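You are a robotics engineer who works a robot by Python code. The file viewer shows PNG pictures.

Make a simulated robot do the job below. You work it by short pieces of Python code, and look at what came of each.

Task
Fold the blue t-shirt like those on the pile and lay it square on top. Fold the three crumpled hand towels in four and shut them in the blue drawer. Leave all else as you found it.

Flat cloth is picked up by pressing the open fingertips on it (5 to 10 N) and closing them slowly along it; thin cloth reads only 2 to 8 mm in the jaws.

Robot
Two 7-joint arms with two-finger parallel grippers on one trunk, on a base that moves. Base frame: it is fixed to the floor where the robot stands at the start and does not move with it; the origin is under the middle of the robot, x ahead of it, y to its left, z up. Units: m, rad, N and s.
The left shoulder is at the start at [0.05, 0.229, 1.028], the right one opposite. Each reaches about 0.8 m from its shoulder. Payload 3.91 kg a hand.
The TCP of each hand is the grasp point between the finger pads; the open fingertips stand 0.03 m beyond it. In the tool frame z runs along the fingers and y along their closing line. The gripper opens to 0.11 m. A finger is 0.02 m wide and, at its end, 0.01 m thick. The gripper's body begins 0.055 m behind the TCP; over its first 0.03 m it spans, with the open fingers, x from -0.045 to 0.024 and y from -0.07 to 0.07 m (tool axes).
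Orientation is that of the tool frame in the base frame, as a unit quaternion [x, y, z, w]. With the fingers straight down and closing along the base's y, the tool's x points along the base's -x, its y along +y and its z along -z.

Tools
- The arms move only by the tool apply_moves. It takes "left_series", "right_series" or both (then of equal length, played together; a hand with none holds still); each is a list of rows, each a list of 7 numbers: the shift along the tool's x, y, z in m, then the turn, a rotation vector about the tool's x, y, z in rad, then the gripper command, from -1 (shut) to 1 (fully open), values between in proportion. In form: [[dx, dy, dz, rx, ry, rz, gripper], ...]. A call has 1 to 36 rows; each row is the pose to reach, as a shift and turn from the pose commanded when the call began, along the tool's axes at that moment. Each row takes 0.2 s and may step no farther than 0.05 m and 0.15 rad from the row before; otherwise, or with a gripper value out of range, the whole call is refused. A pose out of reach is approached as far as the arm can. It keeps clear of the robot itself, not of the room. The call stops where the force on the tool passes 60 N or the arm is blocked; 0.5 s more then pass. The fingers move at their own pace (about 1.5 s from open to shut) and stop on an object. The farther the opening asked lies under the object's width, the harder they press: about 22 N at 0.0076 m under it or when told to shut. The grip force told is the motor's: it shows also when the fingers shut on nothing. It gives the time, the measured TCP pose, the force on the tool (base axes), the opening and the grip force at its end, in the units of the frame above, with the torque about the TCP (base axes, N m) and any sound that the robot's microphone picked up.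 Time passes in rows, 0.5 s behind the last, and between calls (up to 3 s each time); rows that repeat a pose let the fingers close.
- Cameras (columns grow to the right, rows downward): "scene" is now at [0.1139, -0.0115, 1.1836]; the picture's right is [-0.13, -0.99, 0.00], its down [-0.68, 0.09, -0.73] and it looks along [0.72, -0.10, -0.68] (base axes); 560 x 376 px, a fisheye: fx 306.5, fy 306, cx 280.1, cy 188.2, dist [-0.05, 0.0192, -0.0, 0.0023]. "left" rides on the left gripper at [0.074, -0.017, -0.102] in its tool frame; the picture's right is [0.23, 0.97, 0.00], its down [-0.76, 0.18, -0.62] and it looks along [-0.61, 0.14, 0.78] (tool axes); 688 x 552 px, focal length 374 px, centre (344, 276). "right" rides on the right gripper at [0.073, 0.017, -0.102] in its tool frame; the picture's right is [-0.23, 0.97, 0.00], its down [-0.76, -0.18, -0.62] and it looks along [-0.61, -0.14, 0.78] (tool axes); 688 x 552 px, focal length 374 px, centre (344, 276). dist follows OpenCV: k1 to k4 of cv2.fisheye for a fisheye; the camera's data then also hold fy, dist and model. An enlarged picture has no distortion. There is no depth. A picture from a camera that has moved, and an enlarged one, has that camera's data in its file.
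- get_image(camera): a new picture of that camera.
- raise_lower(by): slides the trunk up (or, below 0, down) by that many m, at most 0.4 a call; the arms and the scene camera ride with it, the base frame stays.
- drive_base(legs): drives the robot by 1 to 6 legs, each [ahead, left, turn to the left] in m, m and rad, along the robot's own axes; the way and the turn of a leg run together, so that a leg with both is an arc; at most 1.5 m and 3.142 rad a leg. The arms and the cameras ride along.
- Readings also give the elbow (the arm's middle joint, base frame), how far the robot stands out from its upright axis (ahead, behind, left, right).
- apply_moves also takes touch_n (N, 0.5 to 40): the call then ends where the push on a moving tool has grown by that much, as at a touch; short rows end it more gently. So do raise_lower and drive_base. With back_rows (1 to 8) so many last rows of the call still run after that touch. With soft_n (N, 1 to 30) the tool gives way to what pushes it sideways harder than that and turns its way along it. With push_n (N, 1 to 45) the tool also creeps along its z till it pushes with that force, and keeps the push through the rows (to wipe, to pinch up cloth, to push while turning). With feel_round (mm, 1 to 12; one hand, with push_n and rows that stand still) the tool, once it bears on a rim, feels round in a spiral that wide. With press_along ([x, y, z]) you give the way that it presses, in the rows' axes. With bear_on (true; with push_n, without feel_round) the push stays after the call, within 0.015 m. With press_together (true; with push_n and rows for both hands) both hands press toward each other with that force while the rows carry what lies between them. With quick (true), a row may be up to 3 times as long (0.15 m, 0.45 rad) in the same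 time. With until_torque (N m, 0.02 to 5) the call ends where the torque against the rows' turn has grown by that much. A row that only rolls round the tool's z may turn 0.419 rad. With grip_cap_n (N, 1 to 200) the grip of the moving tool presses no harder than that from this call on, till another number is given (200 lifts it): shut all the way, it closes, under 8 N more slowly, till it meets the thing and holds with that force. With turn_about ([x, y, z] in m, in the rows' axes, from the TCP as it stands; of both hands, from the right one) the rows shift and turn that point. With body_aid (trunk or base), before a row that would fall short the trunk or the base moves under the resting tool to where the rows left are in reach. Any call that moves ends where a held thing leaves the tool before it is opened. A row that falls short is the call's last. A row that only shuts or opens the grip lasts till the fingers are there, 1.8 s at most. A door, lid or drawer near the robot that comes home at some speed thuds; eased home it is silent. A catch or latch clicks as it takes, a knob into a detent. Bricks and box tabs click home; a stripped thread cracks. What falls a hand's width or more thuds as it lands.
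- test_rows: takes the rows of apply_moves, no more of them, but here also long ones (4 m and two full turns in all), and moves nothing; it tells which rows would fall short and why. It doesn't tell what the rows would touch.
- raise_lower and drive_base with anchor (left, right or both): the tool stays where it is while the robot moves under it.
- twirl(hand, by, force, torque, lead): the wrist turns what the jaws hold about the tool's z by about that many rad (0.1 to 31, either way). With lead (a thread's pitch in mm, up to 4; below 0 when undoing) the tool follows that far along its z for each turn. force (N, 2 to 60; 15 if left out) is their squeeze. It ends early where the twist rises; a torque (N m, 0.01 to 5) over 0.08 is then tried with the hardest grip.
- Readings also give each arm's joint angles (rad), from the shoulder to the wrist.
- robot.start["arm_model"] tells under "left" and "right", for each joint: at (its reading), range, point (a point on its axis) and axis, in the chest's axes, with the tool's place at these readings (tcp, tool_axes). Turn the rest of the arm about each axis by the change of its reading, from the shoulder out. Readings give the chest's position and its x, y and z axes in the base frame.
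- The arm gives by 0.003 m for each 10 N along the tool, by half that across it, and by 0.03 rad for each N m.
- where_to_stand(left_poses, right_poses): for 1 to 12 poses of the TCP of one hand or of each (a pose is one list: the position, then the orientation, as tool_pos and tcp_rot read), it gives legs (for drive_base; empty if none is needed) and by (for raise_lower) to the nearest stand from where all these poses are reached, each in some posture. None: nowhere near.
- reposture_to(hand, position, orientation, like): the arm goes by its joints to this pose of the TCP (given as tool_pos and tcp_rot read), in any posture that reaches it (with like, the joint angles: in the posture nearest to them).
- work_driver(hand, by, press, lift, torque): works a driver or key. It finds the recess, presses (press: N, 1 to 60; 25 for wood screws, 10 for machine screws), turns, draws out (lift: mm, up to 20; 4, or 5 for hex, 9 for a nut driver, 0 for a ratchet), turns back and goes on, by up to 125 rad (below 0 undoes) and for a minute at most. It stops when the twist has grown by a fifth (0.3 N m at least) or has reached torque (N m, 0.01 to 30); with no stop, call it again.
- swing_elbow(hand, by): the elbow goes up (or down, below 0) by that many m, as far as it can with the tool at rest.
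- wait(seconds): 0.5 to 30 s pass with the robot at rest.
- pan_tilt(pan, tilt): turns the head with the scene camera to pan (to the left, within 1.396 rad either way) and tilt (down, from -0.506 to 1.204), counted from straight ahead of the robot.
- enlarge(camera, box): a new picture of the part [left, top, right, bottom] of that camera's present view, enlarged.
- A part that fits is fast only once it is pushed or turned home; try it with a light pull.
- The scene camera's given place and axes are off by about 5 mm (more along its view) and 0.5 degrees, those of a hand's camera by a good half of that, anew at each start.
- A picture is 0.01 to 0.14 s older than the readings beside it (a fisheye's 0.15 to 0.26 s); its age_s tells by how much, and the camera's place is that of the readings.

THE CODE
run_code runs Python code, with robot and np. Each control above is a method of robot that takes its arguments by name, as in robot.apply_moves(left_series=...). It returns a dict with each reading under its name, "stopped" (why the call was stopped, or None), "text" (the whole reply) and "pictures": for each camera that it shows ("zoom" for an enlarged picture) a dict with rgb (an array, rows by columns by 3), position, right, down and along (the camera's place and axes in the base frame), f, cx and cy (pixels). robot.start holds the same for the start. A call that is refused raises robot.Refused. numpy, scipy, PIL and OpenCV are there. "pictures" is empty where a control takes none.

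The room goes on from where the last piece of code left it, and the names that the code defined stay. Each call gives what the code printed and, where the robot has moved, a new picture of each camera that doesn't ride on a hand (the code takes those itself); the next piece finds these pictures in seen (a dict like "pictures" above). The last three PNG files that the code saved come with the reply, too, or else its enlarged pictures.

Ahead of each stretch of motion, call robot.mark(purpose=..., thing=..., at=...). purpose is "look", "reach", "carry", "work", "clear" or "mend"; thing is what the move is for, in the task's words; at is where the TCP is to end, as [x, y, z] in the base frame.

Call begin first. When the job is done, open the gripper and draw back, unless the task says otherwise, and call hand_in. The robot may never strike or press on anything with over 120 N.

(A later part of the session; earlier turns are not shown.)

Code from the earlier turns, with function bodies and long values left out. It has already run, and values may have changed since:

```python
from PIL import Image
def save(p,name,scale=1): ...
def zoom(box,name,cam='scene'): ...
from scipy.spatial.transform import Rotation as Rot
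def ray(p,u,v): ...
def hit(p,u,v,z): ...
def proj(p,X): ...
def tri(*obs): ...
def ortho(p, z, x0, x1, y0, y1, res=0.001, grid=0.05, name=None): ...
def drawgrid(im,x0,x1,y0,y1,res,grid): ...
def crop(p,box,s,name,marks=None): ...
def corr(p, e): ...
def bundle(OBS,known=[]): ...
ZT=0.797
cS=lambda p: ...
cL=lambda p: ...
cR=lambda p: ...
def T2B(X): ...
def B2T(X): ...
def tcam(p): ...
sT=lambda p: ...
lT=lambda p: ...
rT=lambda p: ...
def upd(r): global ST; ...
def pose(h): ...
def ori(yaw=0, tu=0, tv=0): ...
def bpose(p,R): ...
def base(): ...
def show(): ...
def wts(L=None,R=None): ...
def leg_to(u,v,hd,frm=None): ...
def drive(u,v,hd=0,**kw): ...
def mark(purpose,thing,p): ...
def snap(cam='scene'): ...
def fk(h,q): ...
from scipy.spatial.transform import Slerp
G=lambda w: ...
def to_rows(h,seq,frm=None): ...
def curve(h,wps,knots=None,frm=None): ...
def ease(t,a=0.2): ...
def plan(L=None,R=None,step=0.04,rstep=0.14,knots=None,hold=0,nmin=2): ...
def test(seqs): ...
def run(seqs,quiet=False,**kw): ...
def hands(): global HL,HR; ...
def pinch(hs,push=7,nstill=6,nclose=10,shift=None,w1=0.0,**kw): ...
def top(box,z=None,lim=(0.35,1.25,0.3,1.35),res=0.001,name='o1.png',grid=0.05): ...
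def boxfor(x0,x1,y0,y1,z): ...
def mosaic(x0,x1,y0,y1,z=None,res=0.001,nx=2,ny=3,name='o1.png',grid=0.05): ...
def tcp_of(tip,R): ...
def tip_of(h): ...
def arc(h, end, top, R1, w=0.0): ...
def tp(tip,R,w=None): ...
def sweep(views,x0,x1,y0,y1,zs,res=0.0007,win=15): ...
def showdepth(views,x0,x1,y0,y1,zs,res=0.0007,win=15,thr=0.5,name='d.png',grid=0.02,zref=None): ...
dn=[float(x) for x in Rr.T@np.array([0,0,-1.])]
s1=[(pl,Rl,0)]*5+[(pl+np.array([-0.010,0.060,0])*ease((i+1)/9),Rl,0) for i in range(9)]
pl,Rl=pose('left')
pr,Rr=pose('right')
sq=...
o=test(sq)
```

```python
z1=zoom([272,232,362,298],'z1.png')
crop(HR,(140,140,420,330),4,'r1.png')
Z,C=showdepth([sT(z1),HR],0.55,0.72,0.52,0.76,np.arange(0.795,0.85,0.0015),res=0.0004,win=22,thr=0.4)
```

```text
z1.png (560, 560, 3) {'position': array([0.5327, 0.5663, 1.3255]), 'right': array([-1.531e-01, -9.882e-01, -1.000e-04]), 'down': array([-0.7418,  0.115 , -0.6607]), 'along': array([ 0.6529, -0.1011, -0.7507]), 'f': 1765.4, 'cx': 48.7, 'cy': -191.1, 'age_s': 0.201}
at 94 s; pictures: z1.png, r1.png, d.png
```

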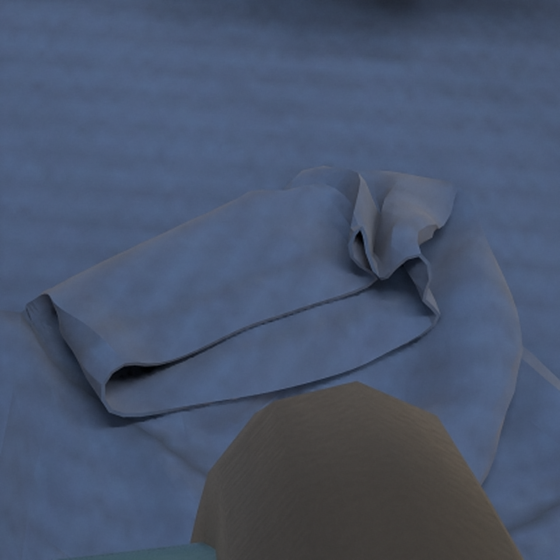

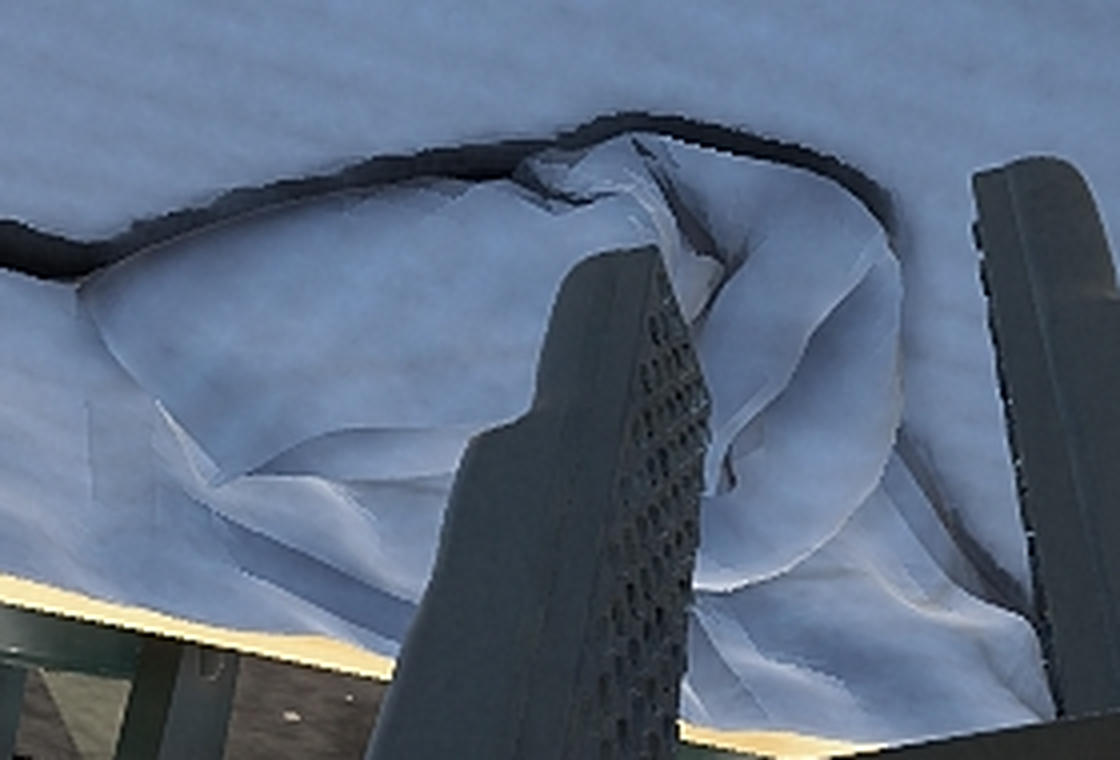

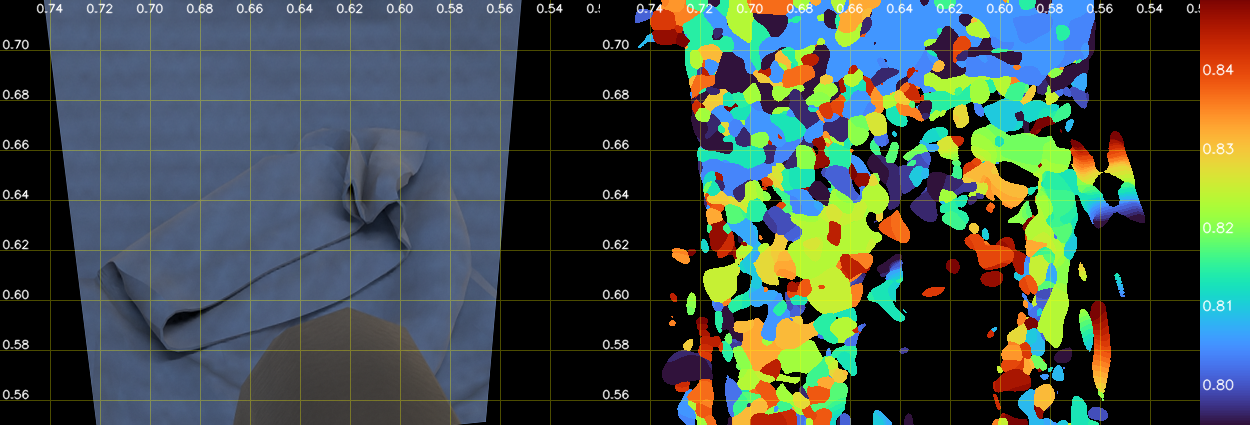

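```python
mark('reach','blue t-shirt',[0.98,0.615,0.87])
drive(0.295,0.675,0.1)
upd(robot.raise_lower(by=-0.06,anchor='both'))
Rf=ori(-90,18)
sq=plan(L=[tp([0.80,1.118,0.86],ori(90),0.028),tp([0.850,1.122,0.835],ori(90),0.028)],R=[tp([0.88,0.612,0.885],ori(-115,5),0.03),tp([0.985,0.615,0.84],Rf,0.03)],knots=[0,0.55,1])
o=test(sq)
if 'every row is in reach' in o['text']:
    run(sq); hands()
    a=ortho(HL,ZT+0.002,0.76,0.96,1.04,1.24,res=0.0004,grid=0.025);b=ortho(HR,ZT+0.002,0.88,1.08,0.52,0.72,res=0.0004,grid=0.025)
    Image.fromarray(np.hstack([a[:500,:500],b[:500,:500]])).save('o1.png')
```

```text
t 95.4 stopped None base [0.295 0.674 0.096] chest z 1.1779 out [0.6, 0.3, 0.56, 0.37]
left [0.7267 1.1562 0.899 ] z [-0.  0. -1.] y [-0.99 -0.1   0.  ] F [-0.3  0.2 -0.1] w 0.028 g 0.1 elb [0.435 1.196 1.145] q [ 1.34  1.15 -1.53  1.45 -1.65  1.39 -1.26]
right [0.7736 0.656  0.9209] z [-0.26 -0.03 -0.97] y [ 0.57 -0.81 -0.13] F [ 0.2 -0.  -0.4] w 0.03 g 0.1 elb [0.671 0.403 1.137] q [ 1.44  0.32 -1.6   1.32 -1.45  1.61  0.48]
test: 11 rows; every row is in reach
t 99.4 stopped None base [0.295 0.673 0.096] chest z 1.1175 out [0.71, 0.3, 0.47, 0.34]
left [0.8498 1.121  0.8646] z [-0.  0. -1.] y [-1. -0.  0.] F [-0.6  0.3 -0.1] w 0.028 g 0.1 elb [0.551 1.116 1.082] q [ 1.42  0.7  -1.49  0.85 -1.65  1.48 -1.52]
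right [0.9754 0.615  0.8679] z [ 0.31 -0.   -0.95] y [0.95 0.   0.31] F [0.6 0.1 0.1] w 0.03 g 0.1 elb [0.676 0.439 1.087] q [ 1.48  0.21 -1.64  0.8  -1.8   1.21 -0.82]
  > left joints allow a turn about the tool's z of: [1.396, -4.538]
  > right joints allow a turn about the tool's z of: [3.84, -2.094]
at 99 s; pictures: scene, hands.png, o1.png
```

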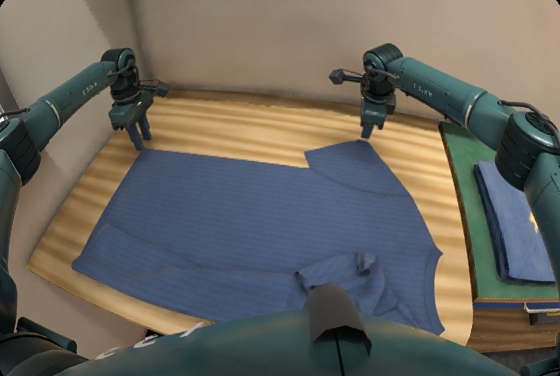

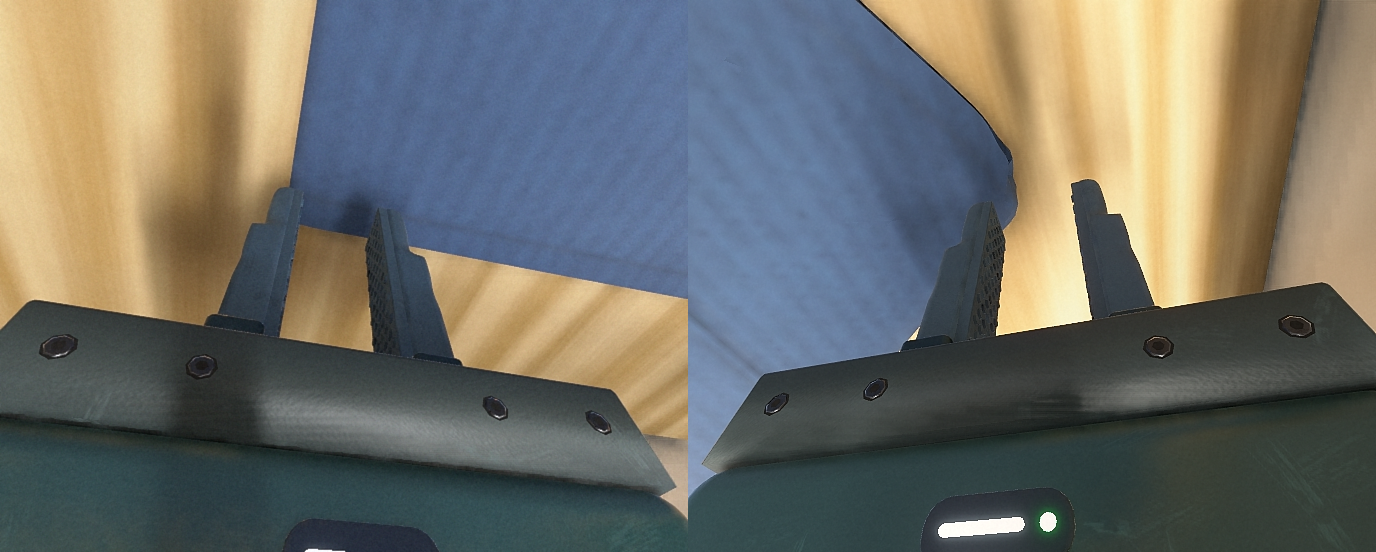

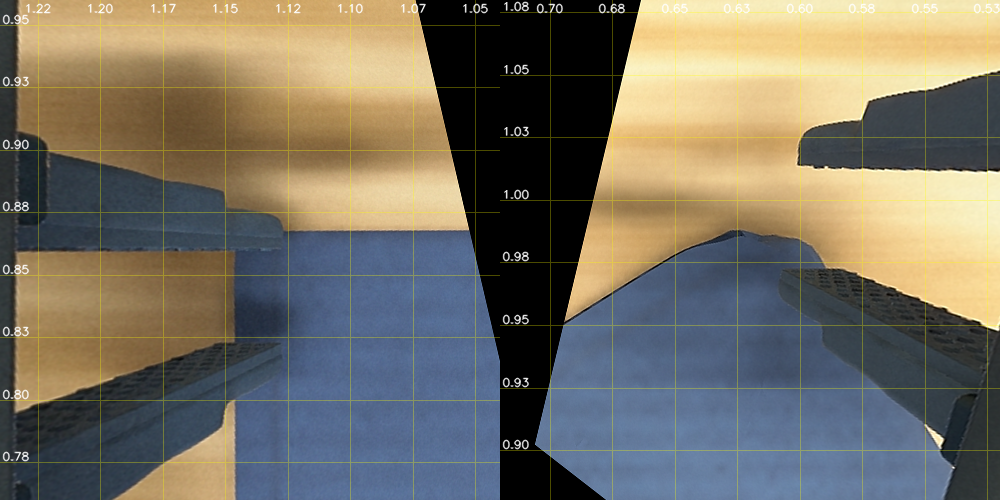

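```python
Rf=ori(-90,12)
sq=plan(L=[tp([0.848,1.128,0.806],ori(90),0.028)],R=[tp([0.977,0.617,0.811],Rf,0.028)],step=0.014)
o=test(sq)
if 'every row is in reach' in o['text']:
    run(sq,quiet=True)
    pinch(['left','right'],push=6,nstill=4,nclose=6,shift={'left':[-0.012,0,0],'right':[-0.012,0,-0.0025]})
    hands()
```

```text
test: 3 rows; every row is in reach
t 103.2 stopped None base [0.295 0.674 0.096] chest z 1.1176 out [0.7, 0.3, 0.48, 0.32]
left [0.8372 1.128  0.8307] z [ 0.01 -0.   -1.  ] y [-1.    0.   -0.01] F [ 0.8 -0.1  6. ] w 0.0056 g 2.8 elb [0.54  1.123 1.067] q [ 1.35  0.74 -1.49  0.88 -1.65  1.42 -1.52]
right [0.961  0.6171 0.8305] z [ 0.21  0.01 -0.98] y [ 0.98 -0.    0.21] F [1.9 0.4 6.7] w 0.0028 g 3.2 elb [0.674 0.454 1.068] q [ 1.41  0.16 -1.62  0.7  -1.74  1.23 -0.89]
  > left joints allow a turn about the tool's z of: [1.396, -4.538]
  > right joints allow a turn about the tool's z of: [3.84, -2.094]
at 103 s; pictures: scene, hands.png
```

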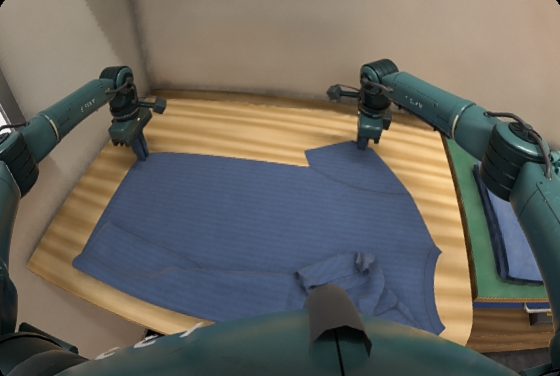

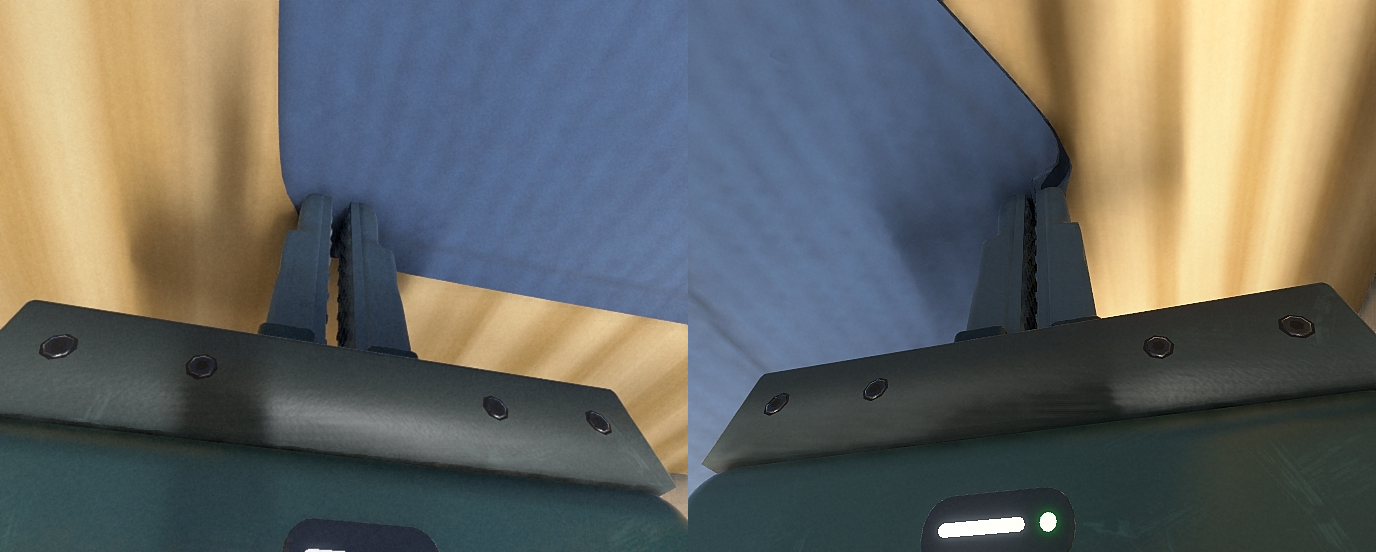

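```python
mark('work','blue t-shirt',[0.78,0.617,1.02])
def qarc(h,a0,a1,F,r0,r1,R1,v1=None,z0=0.802,w=0.0):
    # fingertip on a circle about the fold line u=F, angle from +u (0) to -u (180)
    t0=tip_of(h);R0=pose(h)[1];sl=Slerp([0,1],Rot.from_matrix([R0,R1]));v1=t0[1] if v1 is None else v1
    def g(s):
        a=np.radians(a0+(a1-a0)*s);rr=r0+(r1-r0)*s
        return np.array([F+rr*np.cos(a),t0[1]+(v1-t0[1])*s,z0+rr*np.sin(a)])
    e=t0-g(0)
    def f(s):
        s=min(max(s,0),1);R=sl(s).as_matrix();return tcp_of(g(s)+e*(1-s),R),R,w
    return f
sq=plan(L=qarc('left',0,85,0.77,0.067,0.058,ori(90,15)),R=qarc('right',0,85,0.77,0.197,0.18,ori(-90,25)),step=0.03)
o=test(sq)
if 'every row is in reach' in o['text']:
    run(sq); hands(); z1=zoom([280,90,450,240],'z1.png')
```

```text
test: 13 rows; every row is in reach
t 106.2 stopped None base [0.295 0.674 0.096] chest z 1.1176 out [0.56, 0.3, 0.57, 0.44]
left [0.7672 1.1281 0.885 ] z [ 0.25  0.   -0.97] y [-0.97 -0.   -0.25] F [-0.7 -0.9  0. ] w 0.0029 g 21.8 elb [0.429 1.199 1.091] q [ 1.35  1.18 -1.44  1.58 -1.74  1.27 -1.25]
right [0.7732 0.6177 1.0053] z [ 0.42  0.   -0.91] y [0.91 0.   0.42] F [0.4 0.2 0.1] w 0.002 g 22.1 elb [0.645 0.321 1.163] q [ 1.74  0.6  -1.57  1.97 -1.83  1.56 -0.11]
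  > left joints allow a turn about the tool's z of: [1.745, -4.189]
  > right joints allow a turn about the tool's z of: [3.316, -2.967]
z1.png (560, 560, 3) {'position': array([0.565 , 0.5704, 1.2651]), 'right': array([-0.0554, -0.9985,  0.    ]), 'down': array([-0.7496,  0.0416, -0.6606]), 'along': array([ 0.6596, -0.0366, -0.7507]), 'f': 846.9, 'cx': 0.1, 'cy': 359.2, 'age_s': 0.2}
at 107 s; pictures: scene, hands.png, z1.png
```

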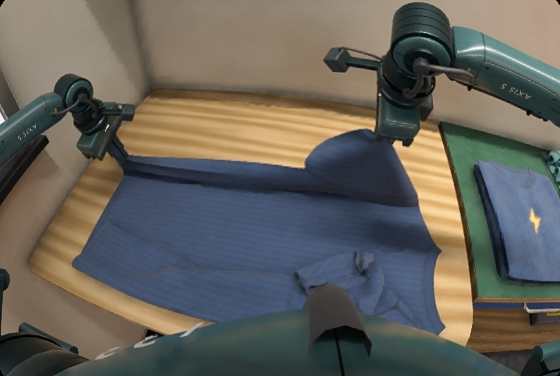

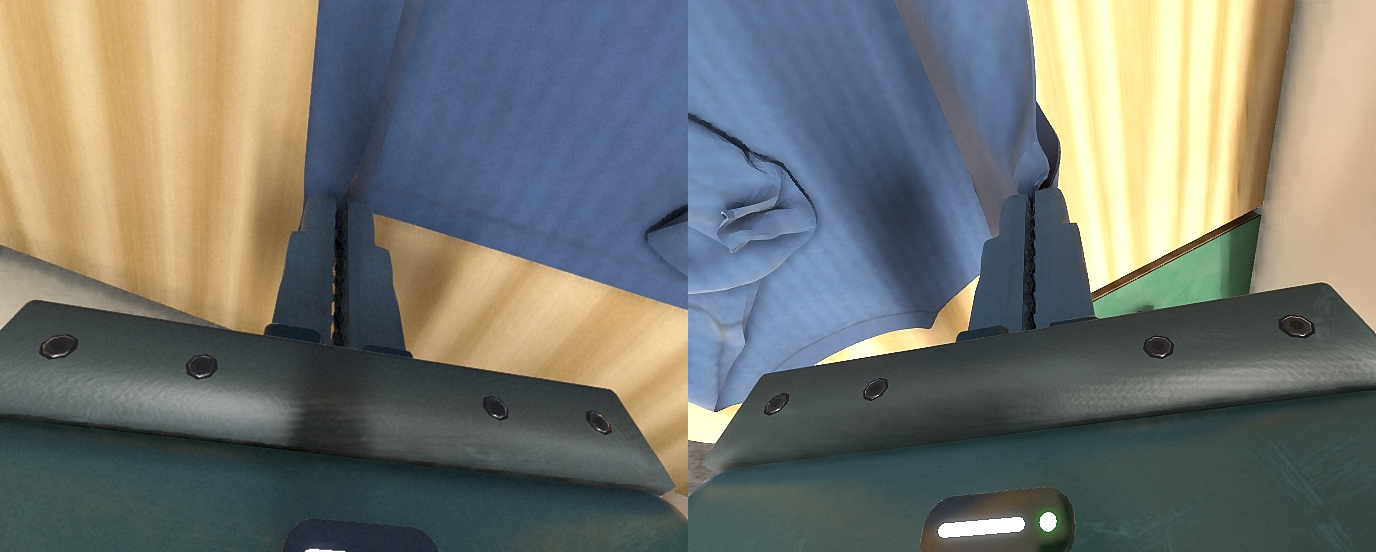

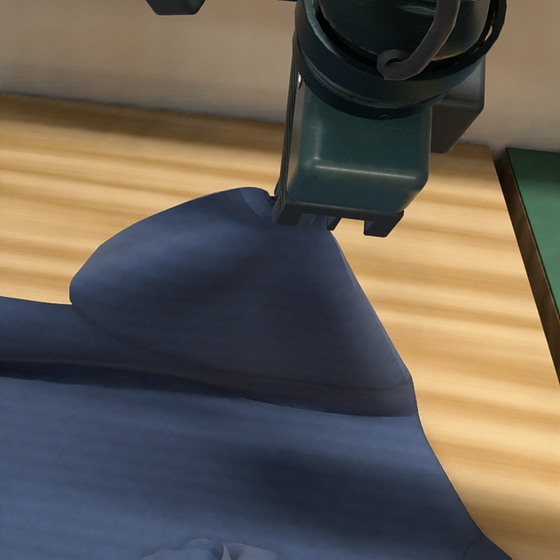

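```python
mark('work','blue t-shirt',[0.59,0.617,0.85])
drive(0.17,0.675,0.096,anchor='both')
sq=plan(L=qarc('left',85,160,0.772,0.058,0.048,ori(90,35)),R=qarc('right',85,168,0.772,0.18,0.172,ori(-90,36)),step=0.028)
o=test(sq)
if 'every row is in reach' in o['text']:
    run(sq); hands(); _=mosaic(0.42,0.95,0.35,1.3)
```

```text
t 110.5 stopped None base [0.174 0.673 0.096] chest z 1.1176 out [0.68, 0.3, 0.48, 0.41]
left [0.7697 1.1264 0.8849] z [ 0.26  0.01 -0.97] y [-0.97  0.   -0.26] F [-1.  -0.6  0. ] w 0.0029 g 21.9 elb [0.42  1.124 1.081] q [ 1.41  0.73 -1.41  0.9  -1.72  1.28 -1.51]
right [0.7746 0.6158 1.0053] z [ 0.42  0.   -0.91] y [ 0.91 -0.    0.42] F [0.4 0.2 0.1] w 0.002 g 21.8 elb [0.537 0.361 1.154] q [ 1.7   0.46 -1.57  1.44 -1.84  1.44 -0.48]
test: 12 rows; every row is in reach
t 113.3 stopped None base [0.173 0.673 0.096] chest z 1.1177 out [0.61, 0.3, 0.56, 0.45]
left [0.7096 1.1266 0.8427] z [ 0.58 -0.   -0.82] y [-0.82 -0.   -0.58] F [-1.3 -1.6  0.1] w 0.0028 g 21.8 elb [0.315 1.193 1.063] q [ 1.18  1.12 -1.41  1.51 -1.96  0.79 -1.16]
right [0.5856 0.6156 0.862 ] z [ 0.58  0.   -0.81] y [ 0.81 -0.    0.58] F [0.2 0.1 0.1] w 0.002 g 21.6 elb [0.524 0.326 1.082] q [ 1.46  0.58 -1.85  2.25 -2.47  1.54  0.31]
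  > left joints allow a turn about the tool's z of: [1.92, -4.887]
  > right joints allow a turn about the tool's z of: [3.316, -3.84]
at 114 s; pictures: scene, hands.png, o1.png
```

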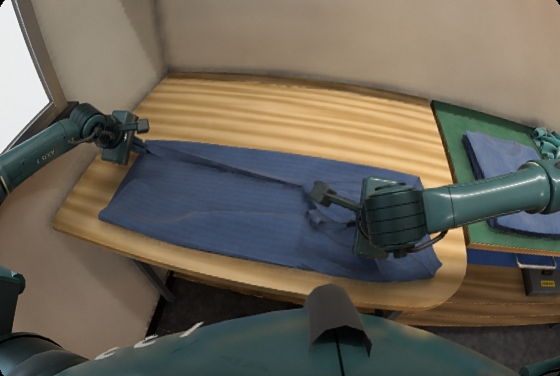

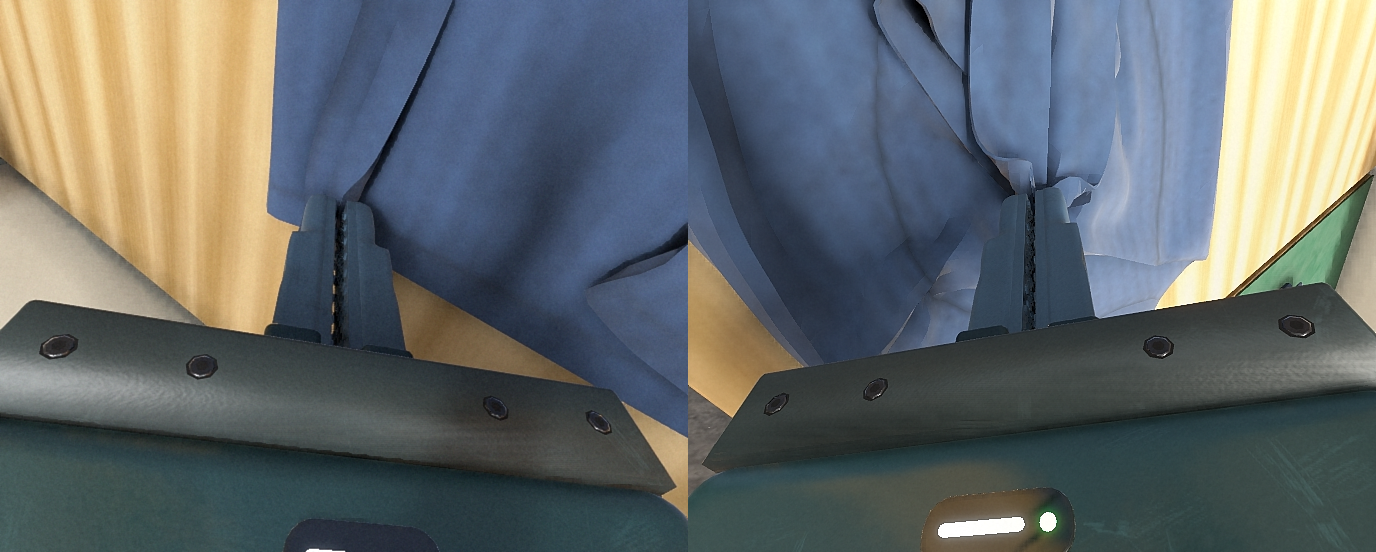

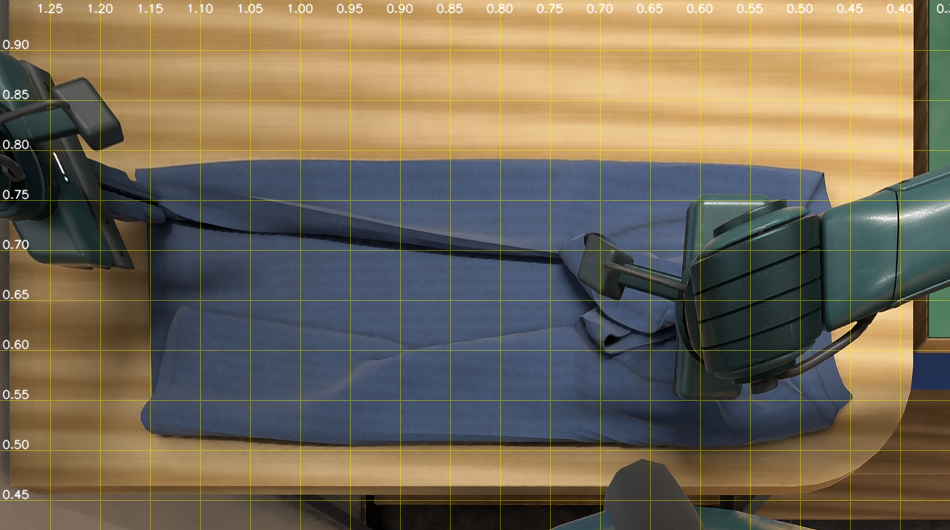

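```python
mark('clear','blue t-shirt',[0.66,1.12,0.93])
Rl=ori(90,35);Rr=ori(-90,36)
sq=plan(L=[tp([0.713,1.126,0.817],Rl,0),tp([0.707,1.126,0.822],Rl,0.025),tp([0.675,1.12,0.885],ori(90,20),0.035)],
        R=[tp([0.586,0.616,0.832],Rr,0),tp([0.58,0.616,0.837],Rr,0.025),tp([0.575,0.62,0.90],ori(-90,20),0.035)],step=0.02,knots=[0,0.25,0.55,1],nmin=11)
o=test(sq)
if 'every row is in reach' in o['text']:
    run(sq); hands(); _=mosaic(0.42,0.95,0.35,1.3)
```

```text
test: 13 rows; every row is in reach
t 117.0 stopped None base [0.173 0.673 0.096] chest z 1.1177 out [0.57, 0.3, 0.57, 0.44]
left [0.6647 1.1202 0.9137] z [ 0.34  0.   -0.94] y [-0.94  0.   -0.34] F [-0.9 -0.6  0.1] w 0.0337 g 0.1 elb [0.31  1.198 1.091] q [ 1.35  1.16 -1.35  1.6  -1.78  1.26 -1.22]
right [0.5653 0.6206 0.9286] z [ 0.35 -0.   -0.94] y [0.94 0.   0.35] F [0.4 0.2 0.1] w 0.0336 g 0.0 elb [0.525 0.321 1.117] q [ 1.57  0.6  -1.61  2.22 -1.94  1.6   0.15]
  > left joints allow a turn about the tool's z of: [1.745, -4.189]
  > right joints allow a turn about the tool's z of: [2.967, -3.316]
at 117 s; pictures: scene, hands.png, o1.png
```

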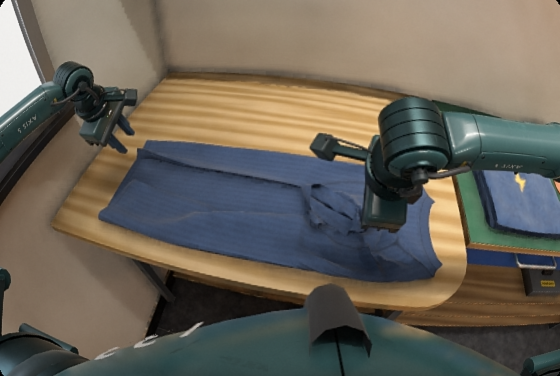

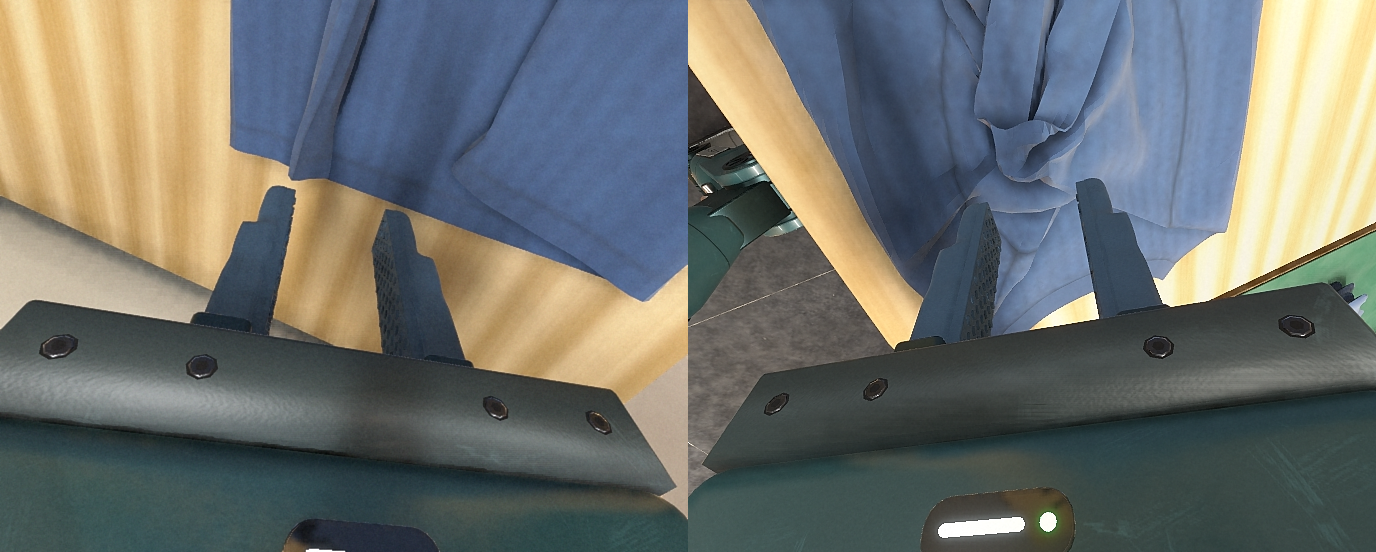

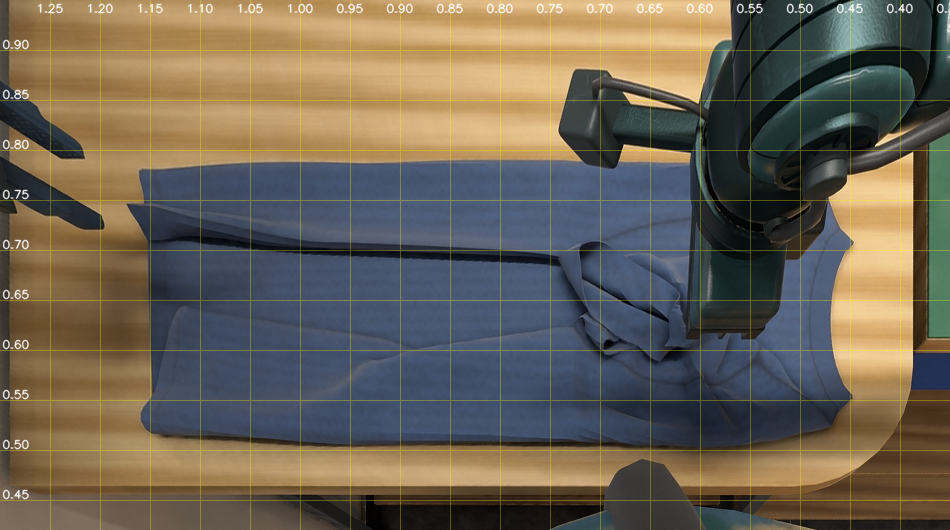

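```python
z1=zoom([285,160,415,280],'z1.png')
z2=zoom([95,125,235,235],'z2.png')
print('hem curl',tri((HL,290,177),(sT(z2),*proj(sT(z2),[0.746,1.172,ZT])[0])))
print('far fold corner',tri((HL,231,147),(sT(z2),*proj(sT(z2),[0.781,1.160,ZT])[0])))
print('near fold corner',tri((HL,646,301),(sT(z2),*proj(sT(z2),[0.522,1.158,ZT])[0])))
Z,C=showdepth([HR,sT(z1)],0.50,0.80,0.50,0.76,np.arange(0.795,0.87,0.0015),res=0.0005,win=25,thr=0.45)
```

```text
z1.png (560, 560, 3) {'position': array([0.4457, 0.6024, 1.2651]), 'right': array([-5.830e-02, -9.983e-01,  1.000e-04]), 'down': array([-0.7494,  0.0437, -0.6606]), 'along': array([ 0.6595, -0.0386, -0.7507]), 'f': 1169.2, 'cx': -19.0, 'cy': 141.1, 'age_s': 0.223}
z2.png (560, 560, 3) {'position': array([0.4457, 0.6024, 1.2651]), 'right': array([-5.830e-02, -9.983e-01,  1.000e-04]), 'down': array([-0.7494,  0.0437, -0.6606]), 'along': array([ 0.6595, -0.0386, -0.7507]), 'f': 981.6, 'cx': 705.4, 'cy': 311.8, 'age_s': 0.223}
hem curl (array([0.7142, 1.1366, 0.83  ]), [0.0024, 0.0024])
far fold corner (array([0.7578, 1.1361, 0.8202]), [0.002, 0.002])
near fold corner (array([0.5132, 1.1387, 0.814 ]), [0.002, 0.002])
at 117 s; pictures: z1.png, z2.png, d.png
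```

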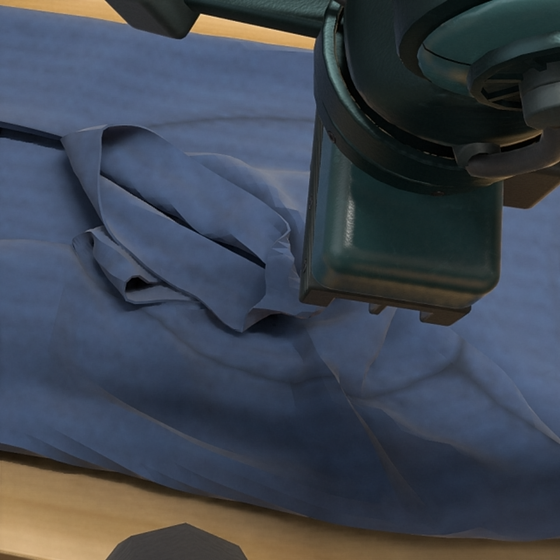

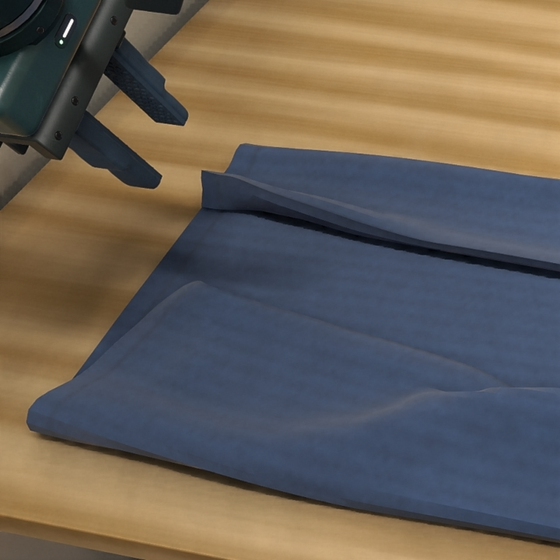

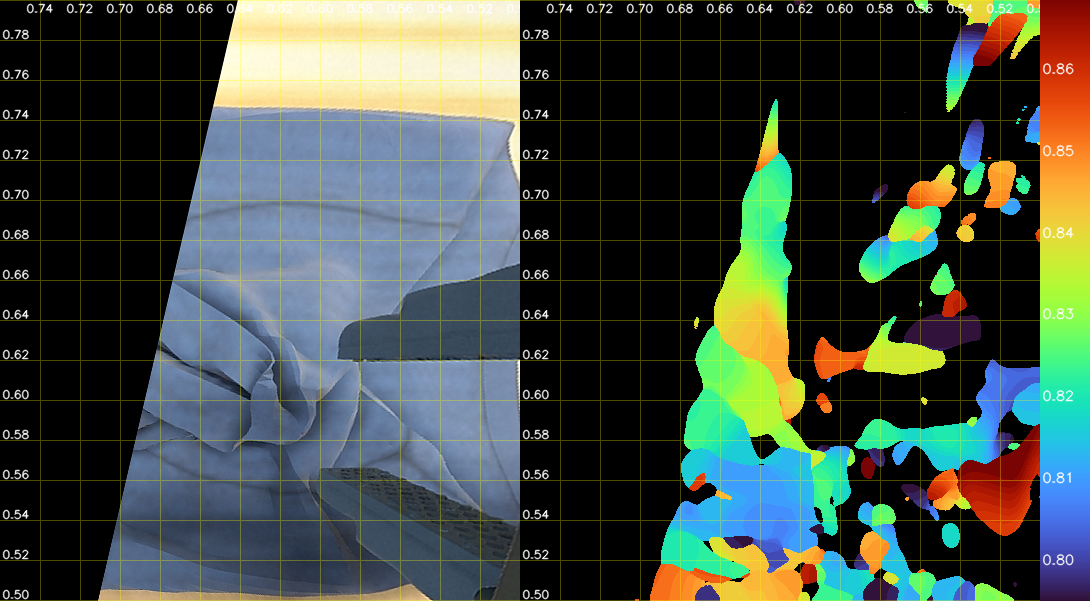

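```python
mark('work','blue t-shirt',[0.635,0.635,0.845])
Rp=ori(-120,3)
sq=plan(R=[tp([0.615,0.632,0.875],ori(-110,8),0.018),tp([0.632,0.635,0.828],Rp,0.018)],step=0.025)
run(sq,quiet=True)
pr,Rr=pose('right')
run({'right':[(pr,Rr,0.018)]*8},push_n=10)
sq=plan(R=[tp([0.63,0.64,0.86],Rp,0.018),tp([0.60,0.70,0.905],ori(-110,5),0.03)],step=0.03)
run(sq,quiet=True); hands()
z1=zoom([285,160,415,280],'z1.png')
```

```text
t 121.0 stopped None base [0.173 0.673 0.096] chest z 1.1181 out [0.57, 0.3, 0.57, 0.42]
left [0.6645 1.1202 0.9137] z [ 0.34  0.   -0.94] y [-0.94  0.   -0.34] F [-0.9 -0.6  0. ] w 0.0337 g 0.0 elb [0.31  1.198 1.091] q [ 1.35  1.16 -1.36  1.6  -1.78  1.25 -1.22]
right [0.631  0.6349 0.8378] z [ 0.05  0.   -1.  ] y [ 0.86 -0.5   0.05] F [-1.   0.5  8.4] w 0.0183 g 0.0 elb [0.53  0.349 1.062] q [ 1.38  0.5  -1.61  1.72 -1.81  1.45  0.29]
  > right joints allow a turn about the tool's z of: [2.793, -3.316]
z1.png (560, 560, 3) {'position': array([0.4457, 0.6021, 1.2655]), 'right': array([-5.840e-02, -9.983e-01, -1.000e-04]), 'down': array([-0.7494,  0.0439, -0.6606]), 'along': array([ 0.6595, -0.0385, -0.7507]), 'f': 1169.2, 'cx': -19.0, 'cy': 141.1, 'age_s': 0.212}
at 123 s; pictures: scene, hands.png, z1.png
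```

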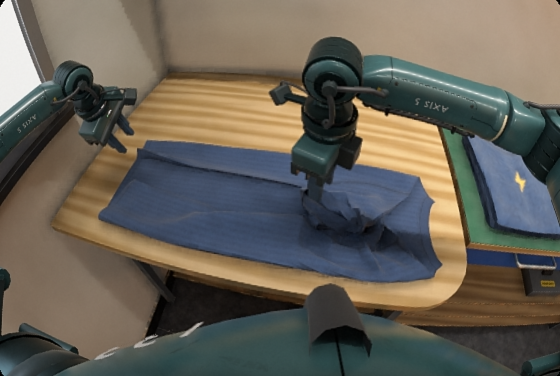

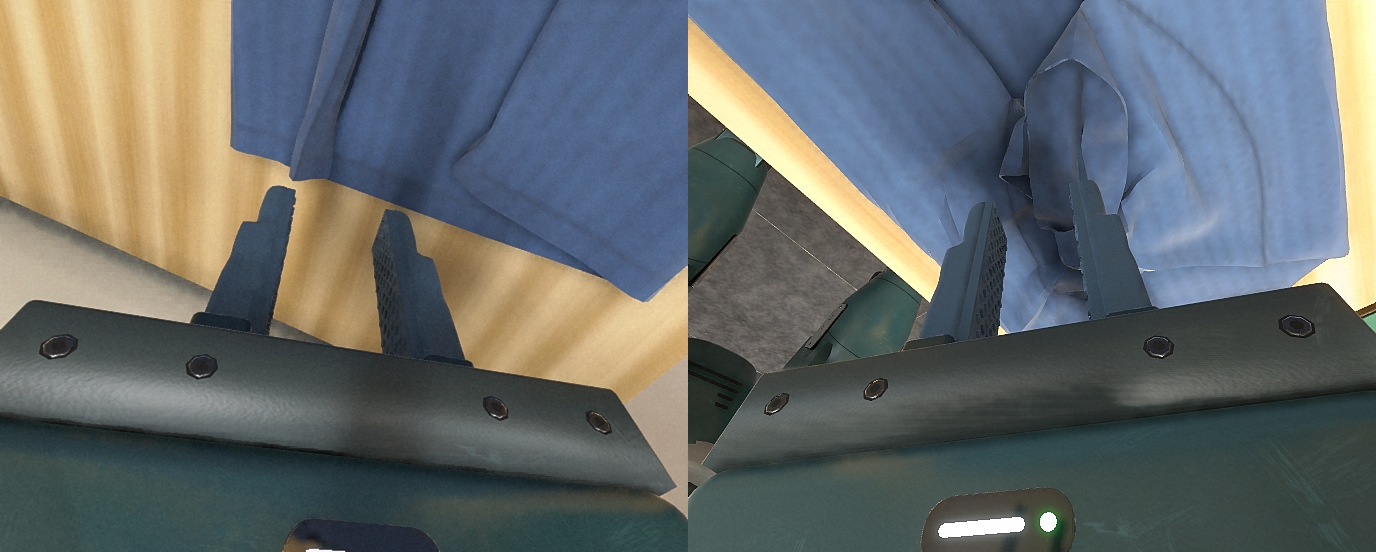

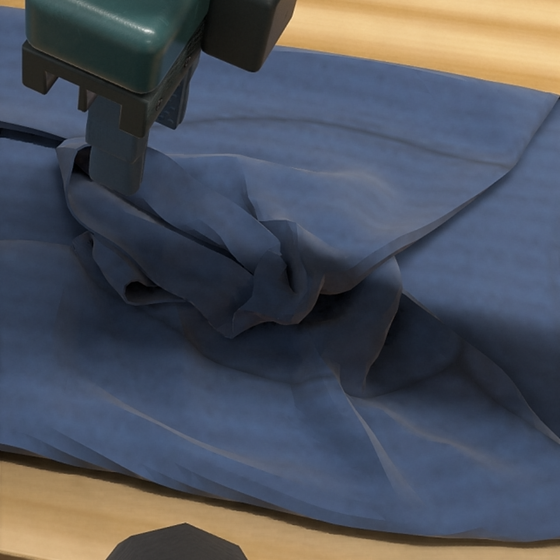

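```python
print('left near, right far')
for tl,tr in [(20,0),(0,0),(20,10),(30,15)]:
    wts([([0.565,1.125,0.83],ori(180,tl))],[([0.735,1.125,0.83],ori(-180,tr))])
print('left far, right near')
for tl,tr in [(0,20),(0,0)]:
    wts([([0.735,1.125,0.83],ori(180,tl))],[([0.565,1.125,0.83],ori(0,tr))])
print('tilted to +v')
for tv in (20,35):
    wts([([0.55,1.11,0.83],ori(90,0,tv))],[([0.735,1.11,0.83],ori(-90,0,tv))])
print('collar end')
wts([([0.53,0.49,0.83],ori(180,15))],[([0.745,0.49,0.83],ori(-180,0))])
```

```text
left near, right far
legs: [[0.075, 0.15, 0.0], [0.0, 0.0, 1.047]]
by: 0.0 -> stand [0.234 0.83  1.143]
legs: [[0.15, 0.225, 0.0]]
by: -0.1 -> stand [0.301 0.912 0.096]
legs: [[0.075, 0.15, 0.0], [0.0, 0.0, 1.047]]
by: 0.0 -> stand [0.234 0.83  1.143]
legs: [[0.075, 0.225, 0.0], [0.0, 0.0, 0.524]]
by: 0.0 -> stand [0.227 0.904 0.62 ]
left far, right near
legs: [[0.15, 0.225, 0.0]]
by: 0.0 -> stand [0.301 0.912 0.096]
legs: [[0.15, 0.225, 0.0]]
by: 0.0 -> stand [0.301 0.912 0.096]
tilted to +v
legs: [[0.15, 0.225, 0.0]]
by: -0.1 -> stand [0.301 0.912 0.096]
legs: [[0.15, 0.225, 0.0]]
by: -0.1 -> stand [0.301 0.912 0.096]
collar end
legs: [[0.075, -0.075, 0.0]]
by: 0.0 -> stand [0.255 0.606 0.096]
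at 123 s; pictures: scene
```

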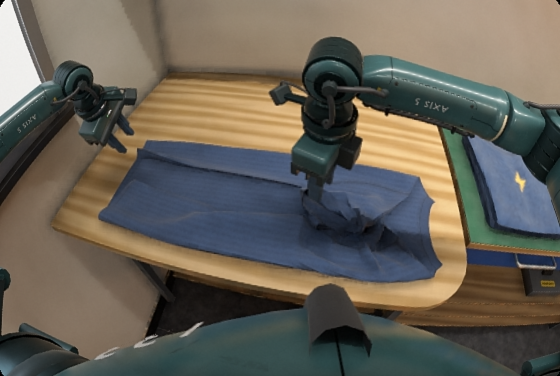

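```python
mark('reach','blue t-shirt hem',[0.735,1.125,0.87])
sq=plan(L=[tp([0.58,1.07,0.885],ori(150,12),0.03)],R=[tp([0.695,0.80,0.895],ori(-130,0),0.03)])
o=test(sq)
if 'every row is in reach' in o['text']:
    run(sq,quiet=True)
    drive(0.215,0.74,1.0,anchor='both')
    upd(robot.pan_tilt(pan=-0.45,tilt=0.85))
```

```text
test: 10 rows; every row is in reach
t 133.0 stopped None base [0.217 0.748 0.985] chest z 1.1171 out [0.52, 0.3, 0.3, 0.6]
left [0.579  1.0648 0.9142] z [ 0.2  -0.01 -0.98] y [-0.5  -0.86 -0.1 ] F [-0.4 -0.6  0.1] w 0.0307 g 0.0 elb [0.251 1.145 1.081] q [ 1.44 -0.06 -1.46  1.28 -1.79  1.45 -0.2 ]
right [0.6965 0.7937 0.9243] z [-0.  0. -1.] y [ 0.76 -0.65 -0.  ] F [-0.1  0.2 -0.1] w 0.0286 g 0.1 elb [0.695 0.493 1.12 ] q [ 1.38  1.62 -1.4   2.26 -1.57  1.55  0.77]
at 134 s; pictures: scene
```

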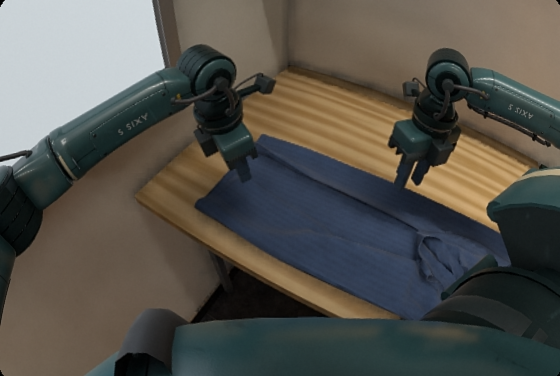

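```python
RL=ori(180,18);RR=ori(-180,0)
sq=plan(L=[tp([0.565,1.11,0.87],ori(170,16),0.035),tp([0.56,1.122,0.85],RL,0.035)],R=[tp([0.73,1.04,0.885],ori(-168,0),0.035),tp([0.735,1.122,0.85],RR,0.035)],knots=[0,0.7,1])
o=test(sq)
if 'every row is in reach' in o['text']:
    run(sq); hands()
    a=ortho(HL,ZT+0.006,0.48,0.68,1.02,1.22,res=0.0004,grid=0.025);b=ortho(HR,ZT+0.006,0.64,0.84,1.02,1.22,res=0.0004,grid=0.025)
    Image.fromarray(np.hstack([a[:500,:500],b[:500,:500]])).save('o1.png')
```

```text
test: 12 rows; every row is in reach
t 137.0 stopped None base [0.217 0.748 0.985] chest z 1.1165 out [0.66, 0.3, 0.31, 0.42]
left [0.5506 1.1217 0.8778] z [ 0.31 -0.01 -0.95] y [-0.   -1.    0.01] F [ 0.  -0.9  0. ] w 0.0337 g 0.0 elb [0.196 1.176 1.047] q [ 1.34  0.14 -1.44  1.4  -1.89  1.32  0.25]
right [0.7352 1.1217 0.8796] z [ 0.01 -0.   -1.  ] y [-0. -1.  0.] F [-0.1 -0.   0. ] w 0.0346 g 0.2 elb [0.693 0.824 1.077] q [ 1.42  0.48 -1.44  1.   -1.72  1.56  1.5 ]
  > left joints allow a turn about the tool's z of: [3.316, -3.142]
  > right joints allow a turn about the tool's z of: [1.571, -4.363]
at 137 s; pictures: scene, hands.png, o1.png
```

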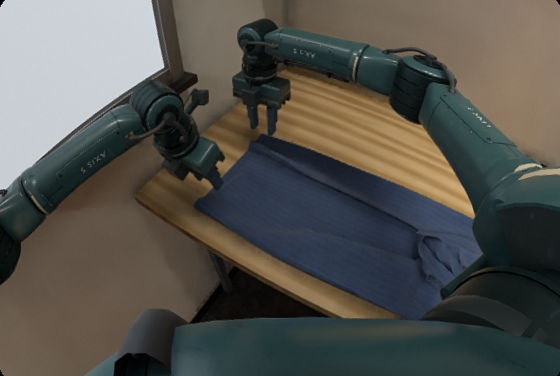

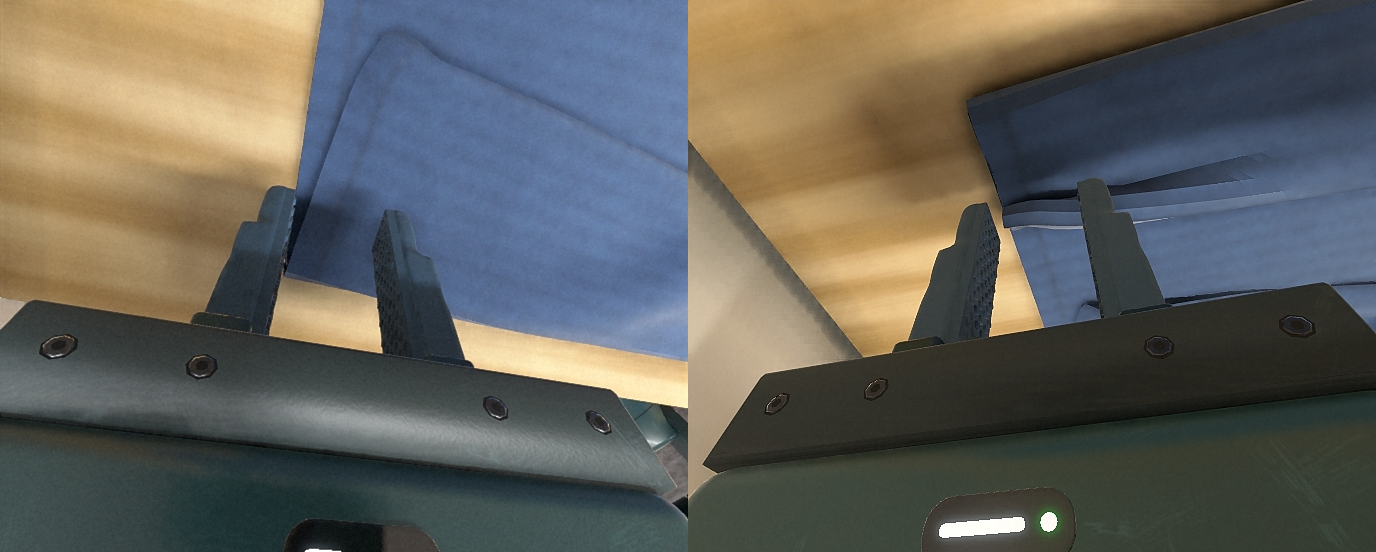

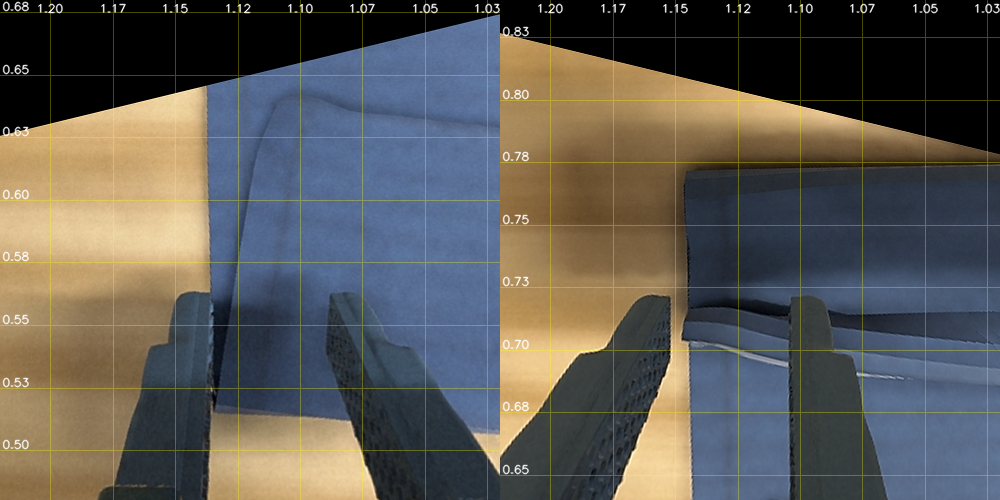

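```python
sq=plan(L=[tp([0.553,1.115,0.811],RL,0.033)],R=[tp([0.739,1.122,0.809],RR,0.033)],step=0.016)
run(sq,quiet=True)
pinch(['left','right'],push=7,nstill=4,nclose=7,shift={'left':[0,-0.013,0],'right':[0,-0.013,0]})
hands()
```

```text
t 141.0 stopped None base [0.217 0.748 0.985] chest z 1.1162 out [0.66, 0.3, 0.31, 0.43]
left [0.5475 1.1039 0.8337] z [ 0.31  0.01 -0.95] y [ 0.   -1.   -0.01] F [0.6 1.  7.1] w 0.0041 g 21.8 elb [0.196 1.17  1.024] q [ 1.26  0.13 -1.5   1.42 -1.98  1.25  0.31]
right [0.7381 1.1105 0.8313] z [-0.    0.01 -1.  ] y [ 0.01 -1.   -0.01] F [-0.1  2.4  6.9] w 0.0041 g 2.5 elb [0.694 0.813 1.054] q [ 1.34  0.51 -1.45  1.01 -1.74  1.46  1.48]
  > left joints allow a turn about the tool's z of: [3.316, -3.142]
  > right joints allow a turn about the tool's z of: [1.571, -4.363]
at 141 s; pictures: scene, hands.png
```

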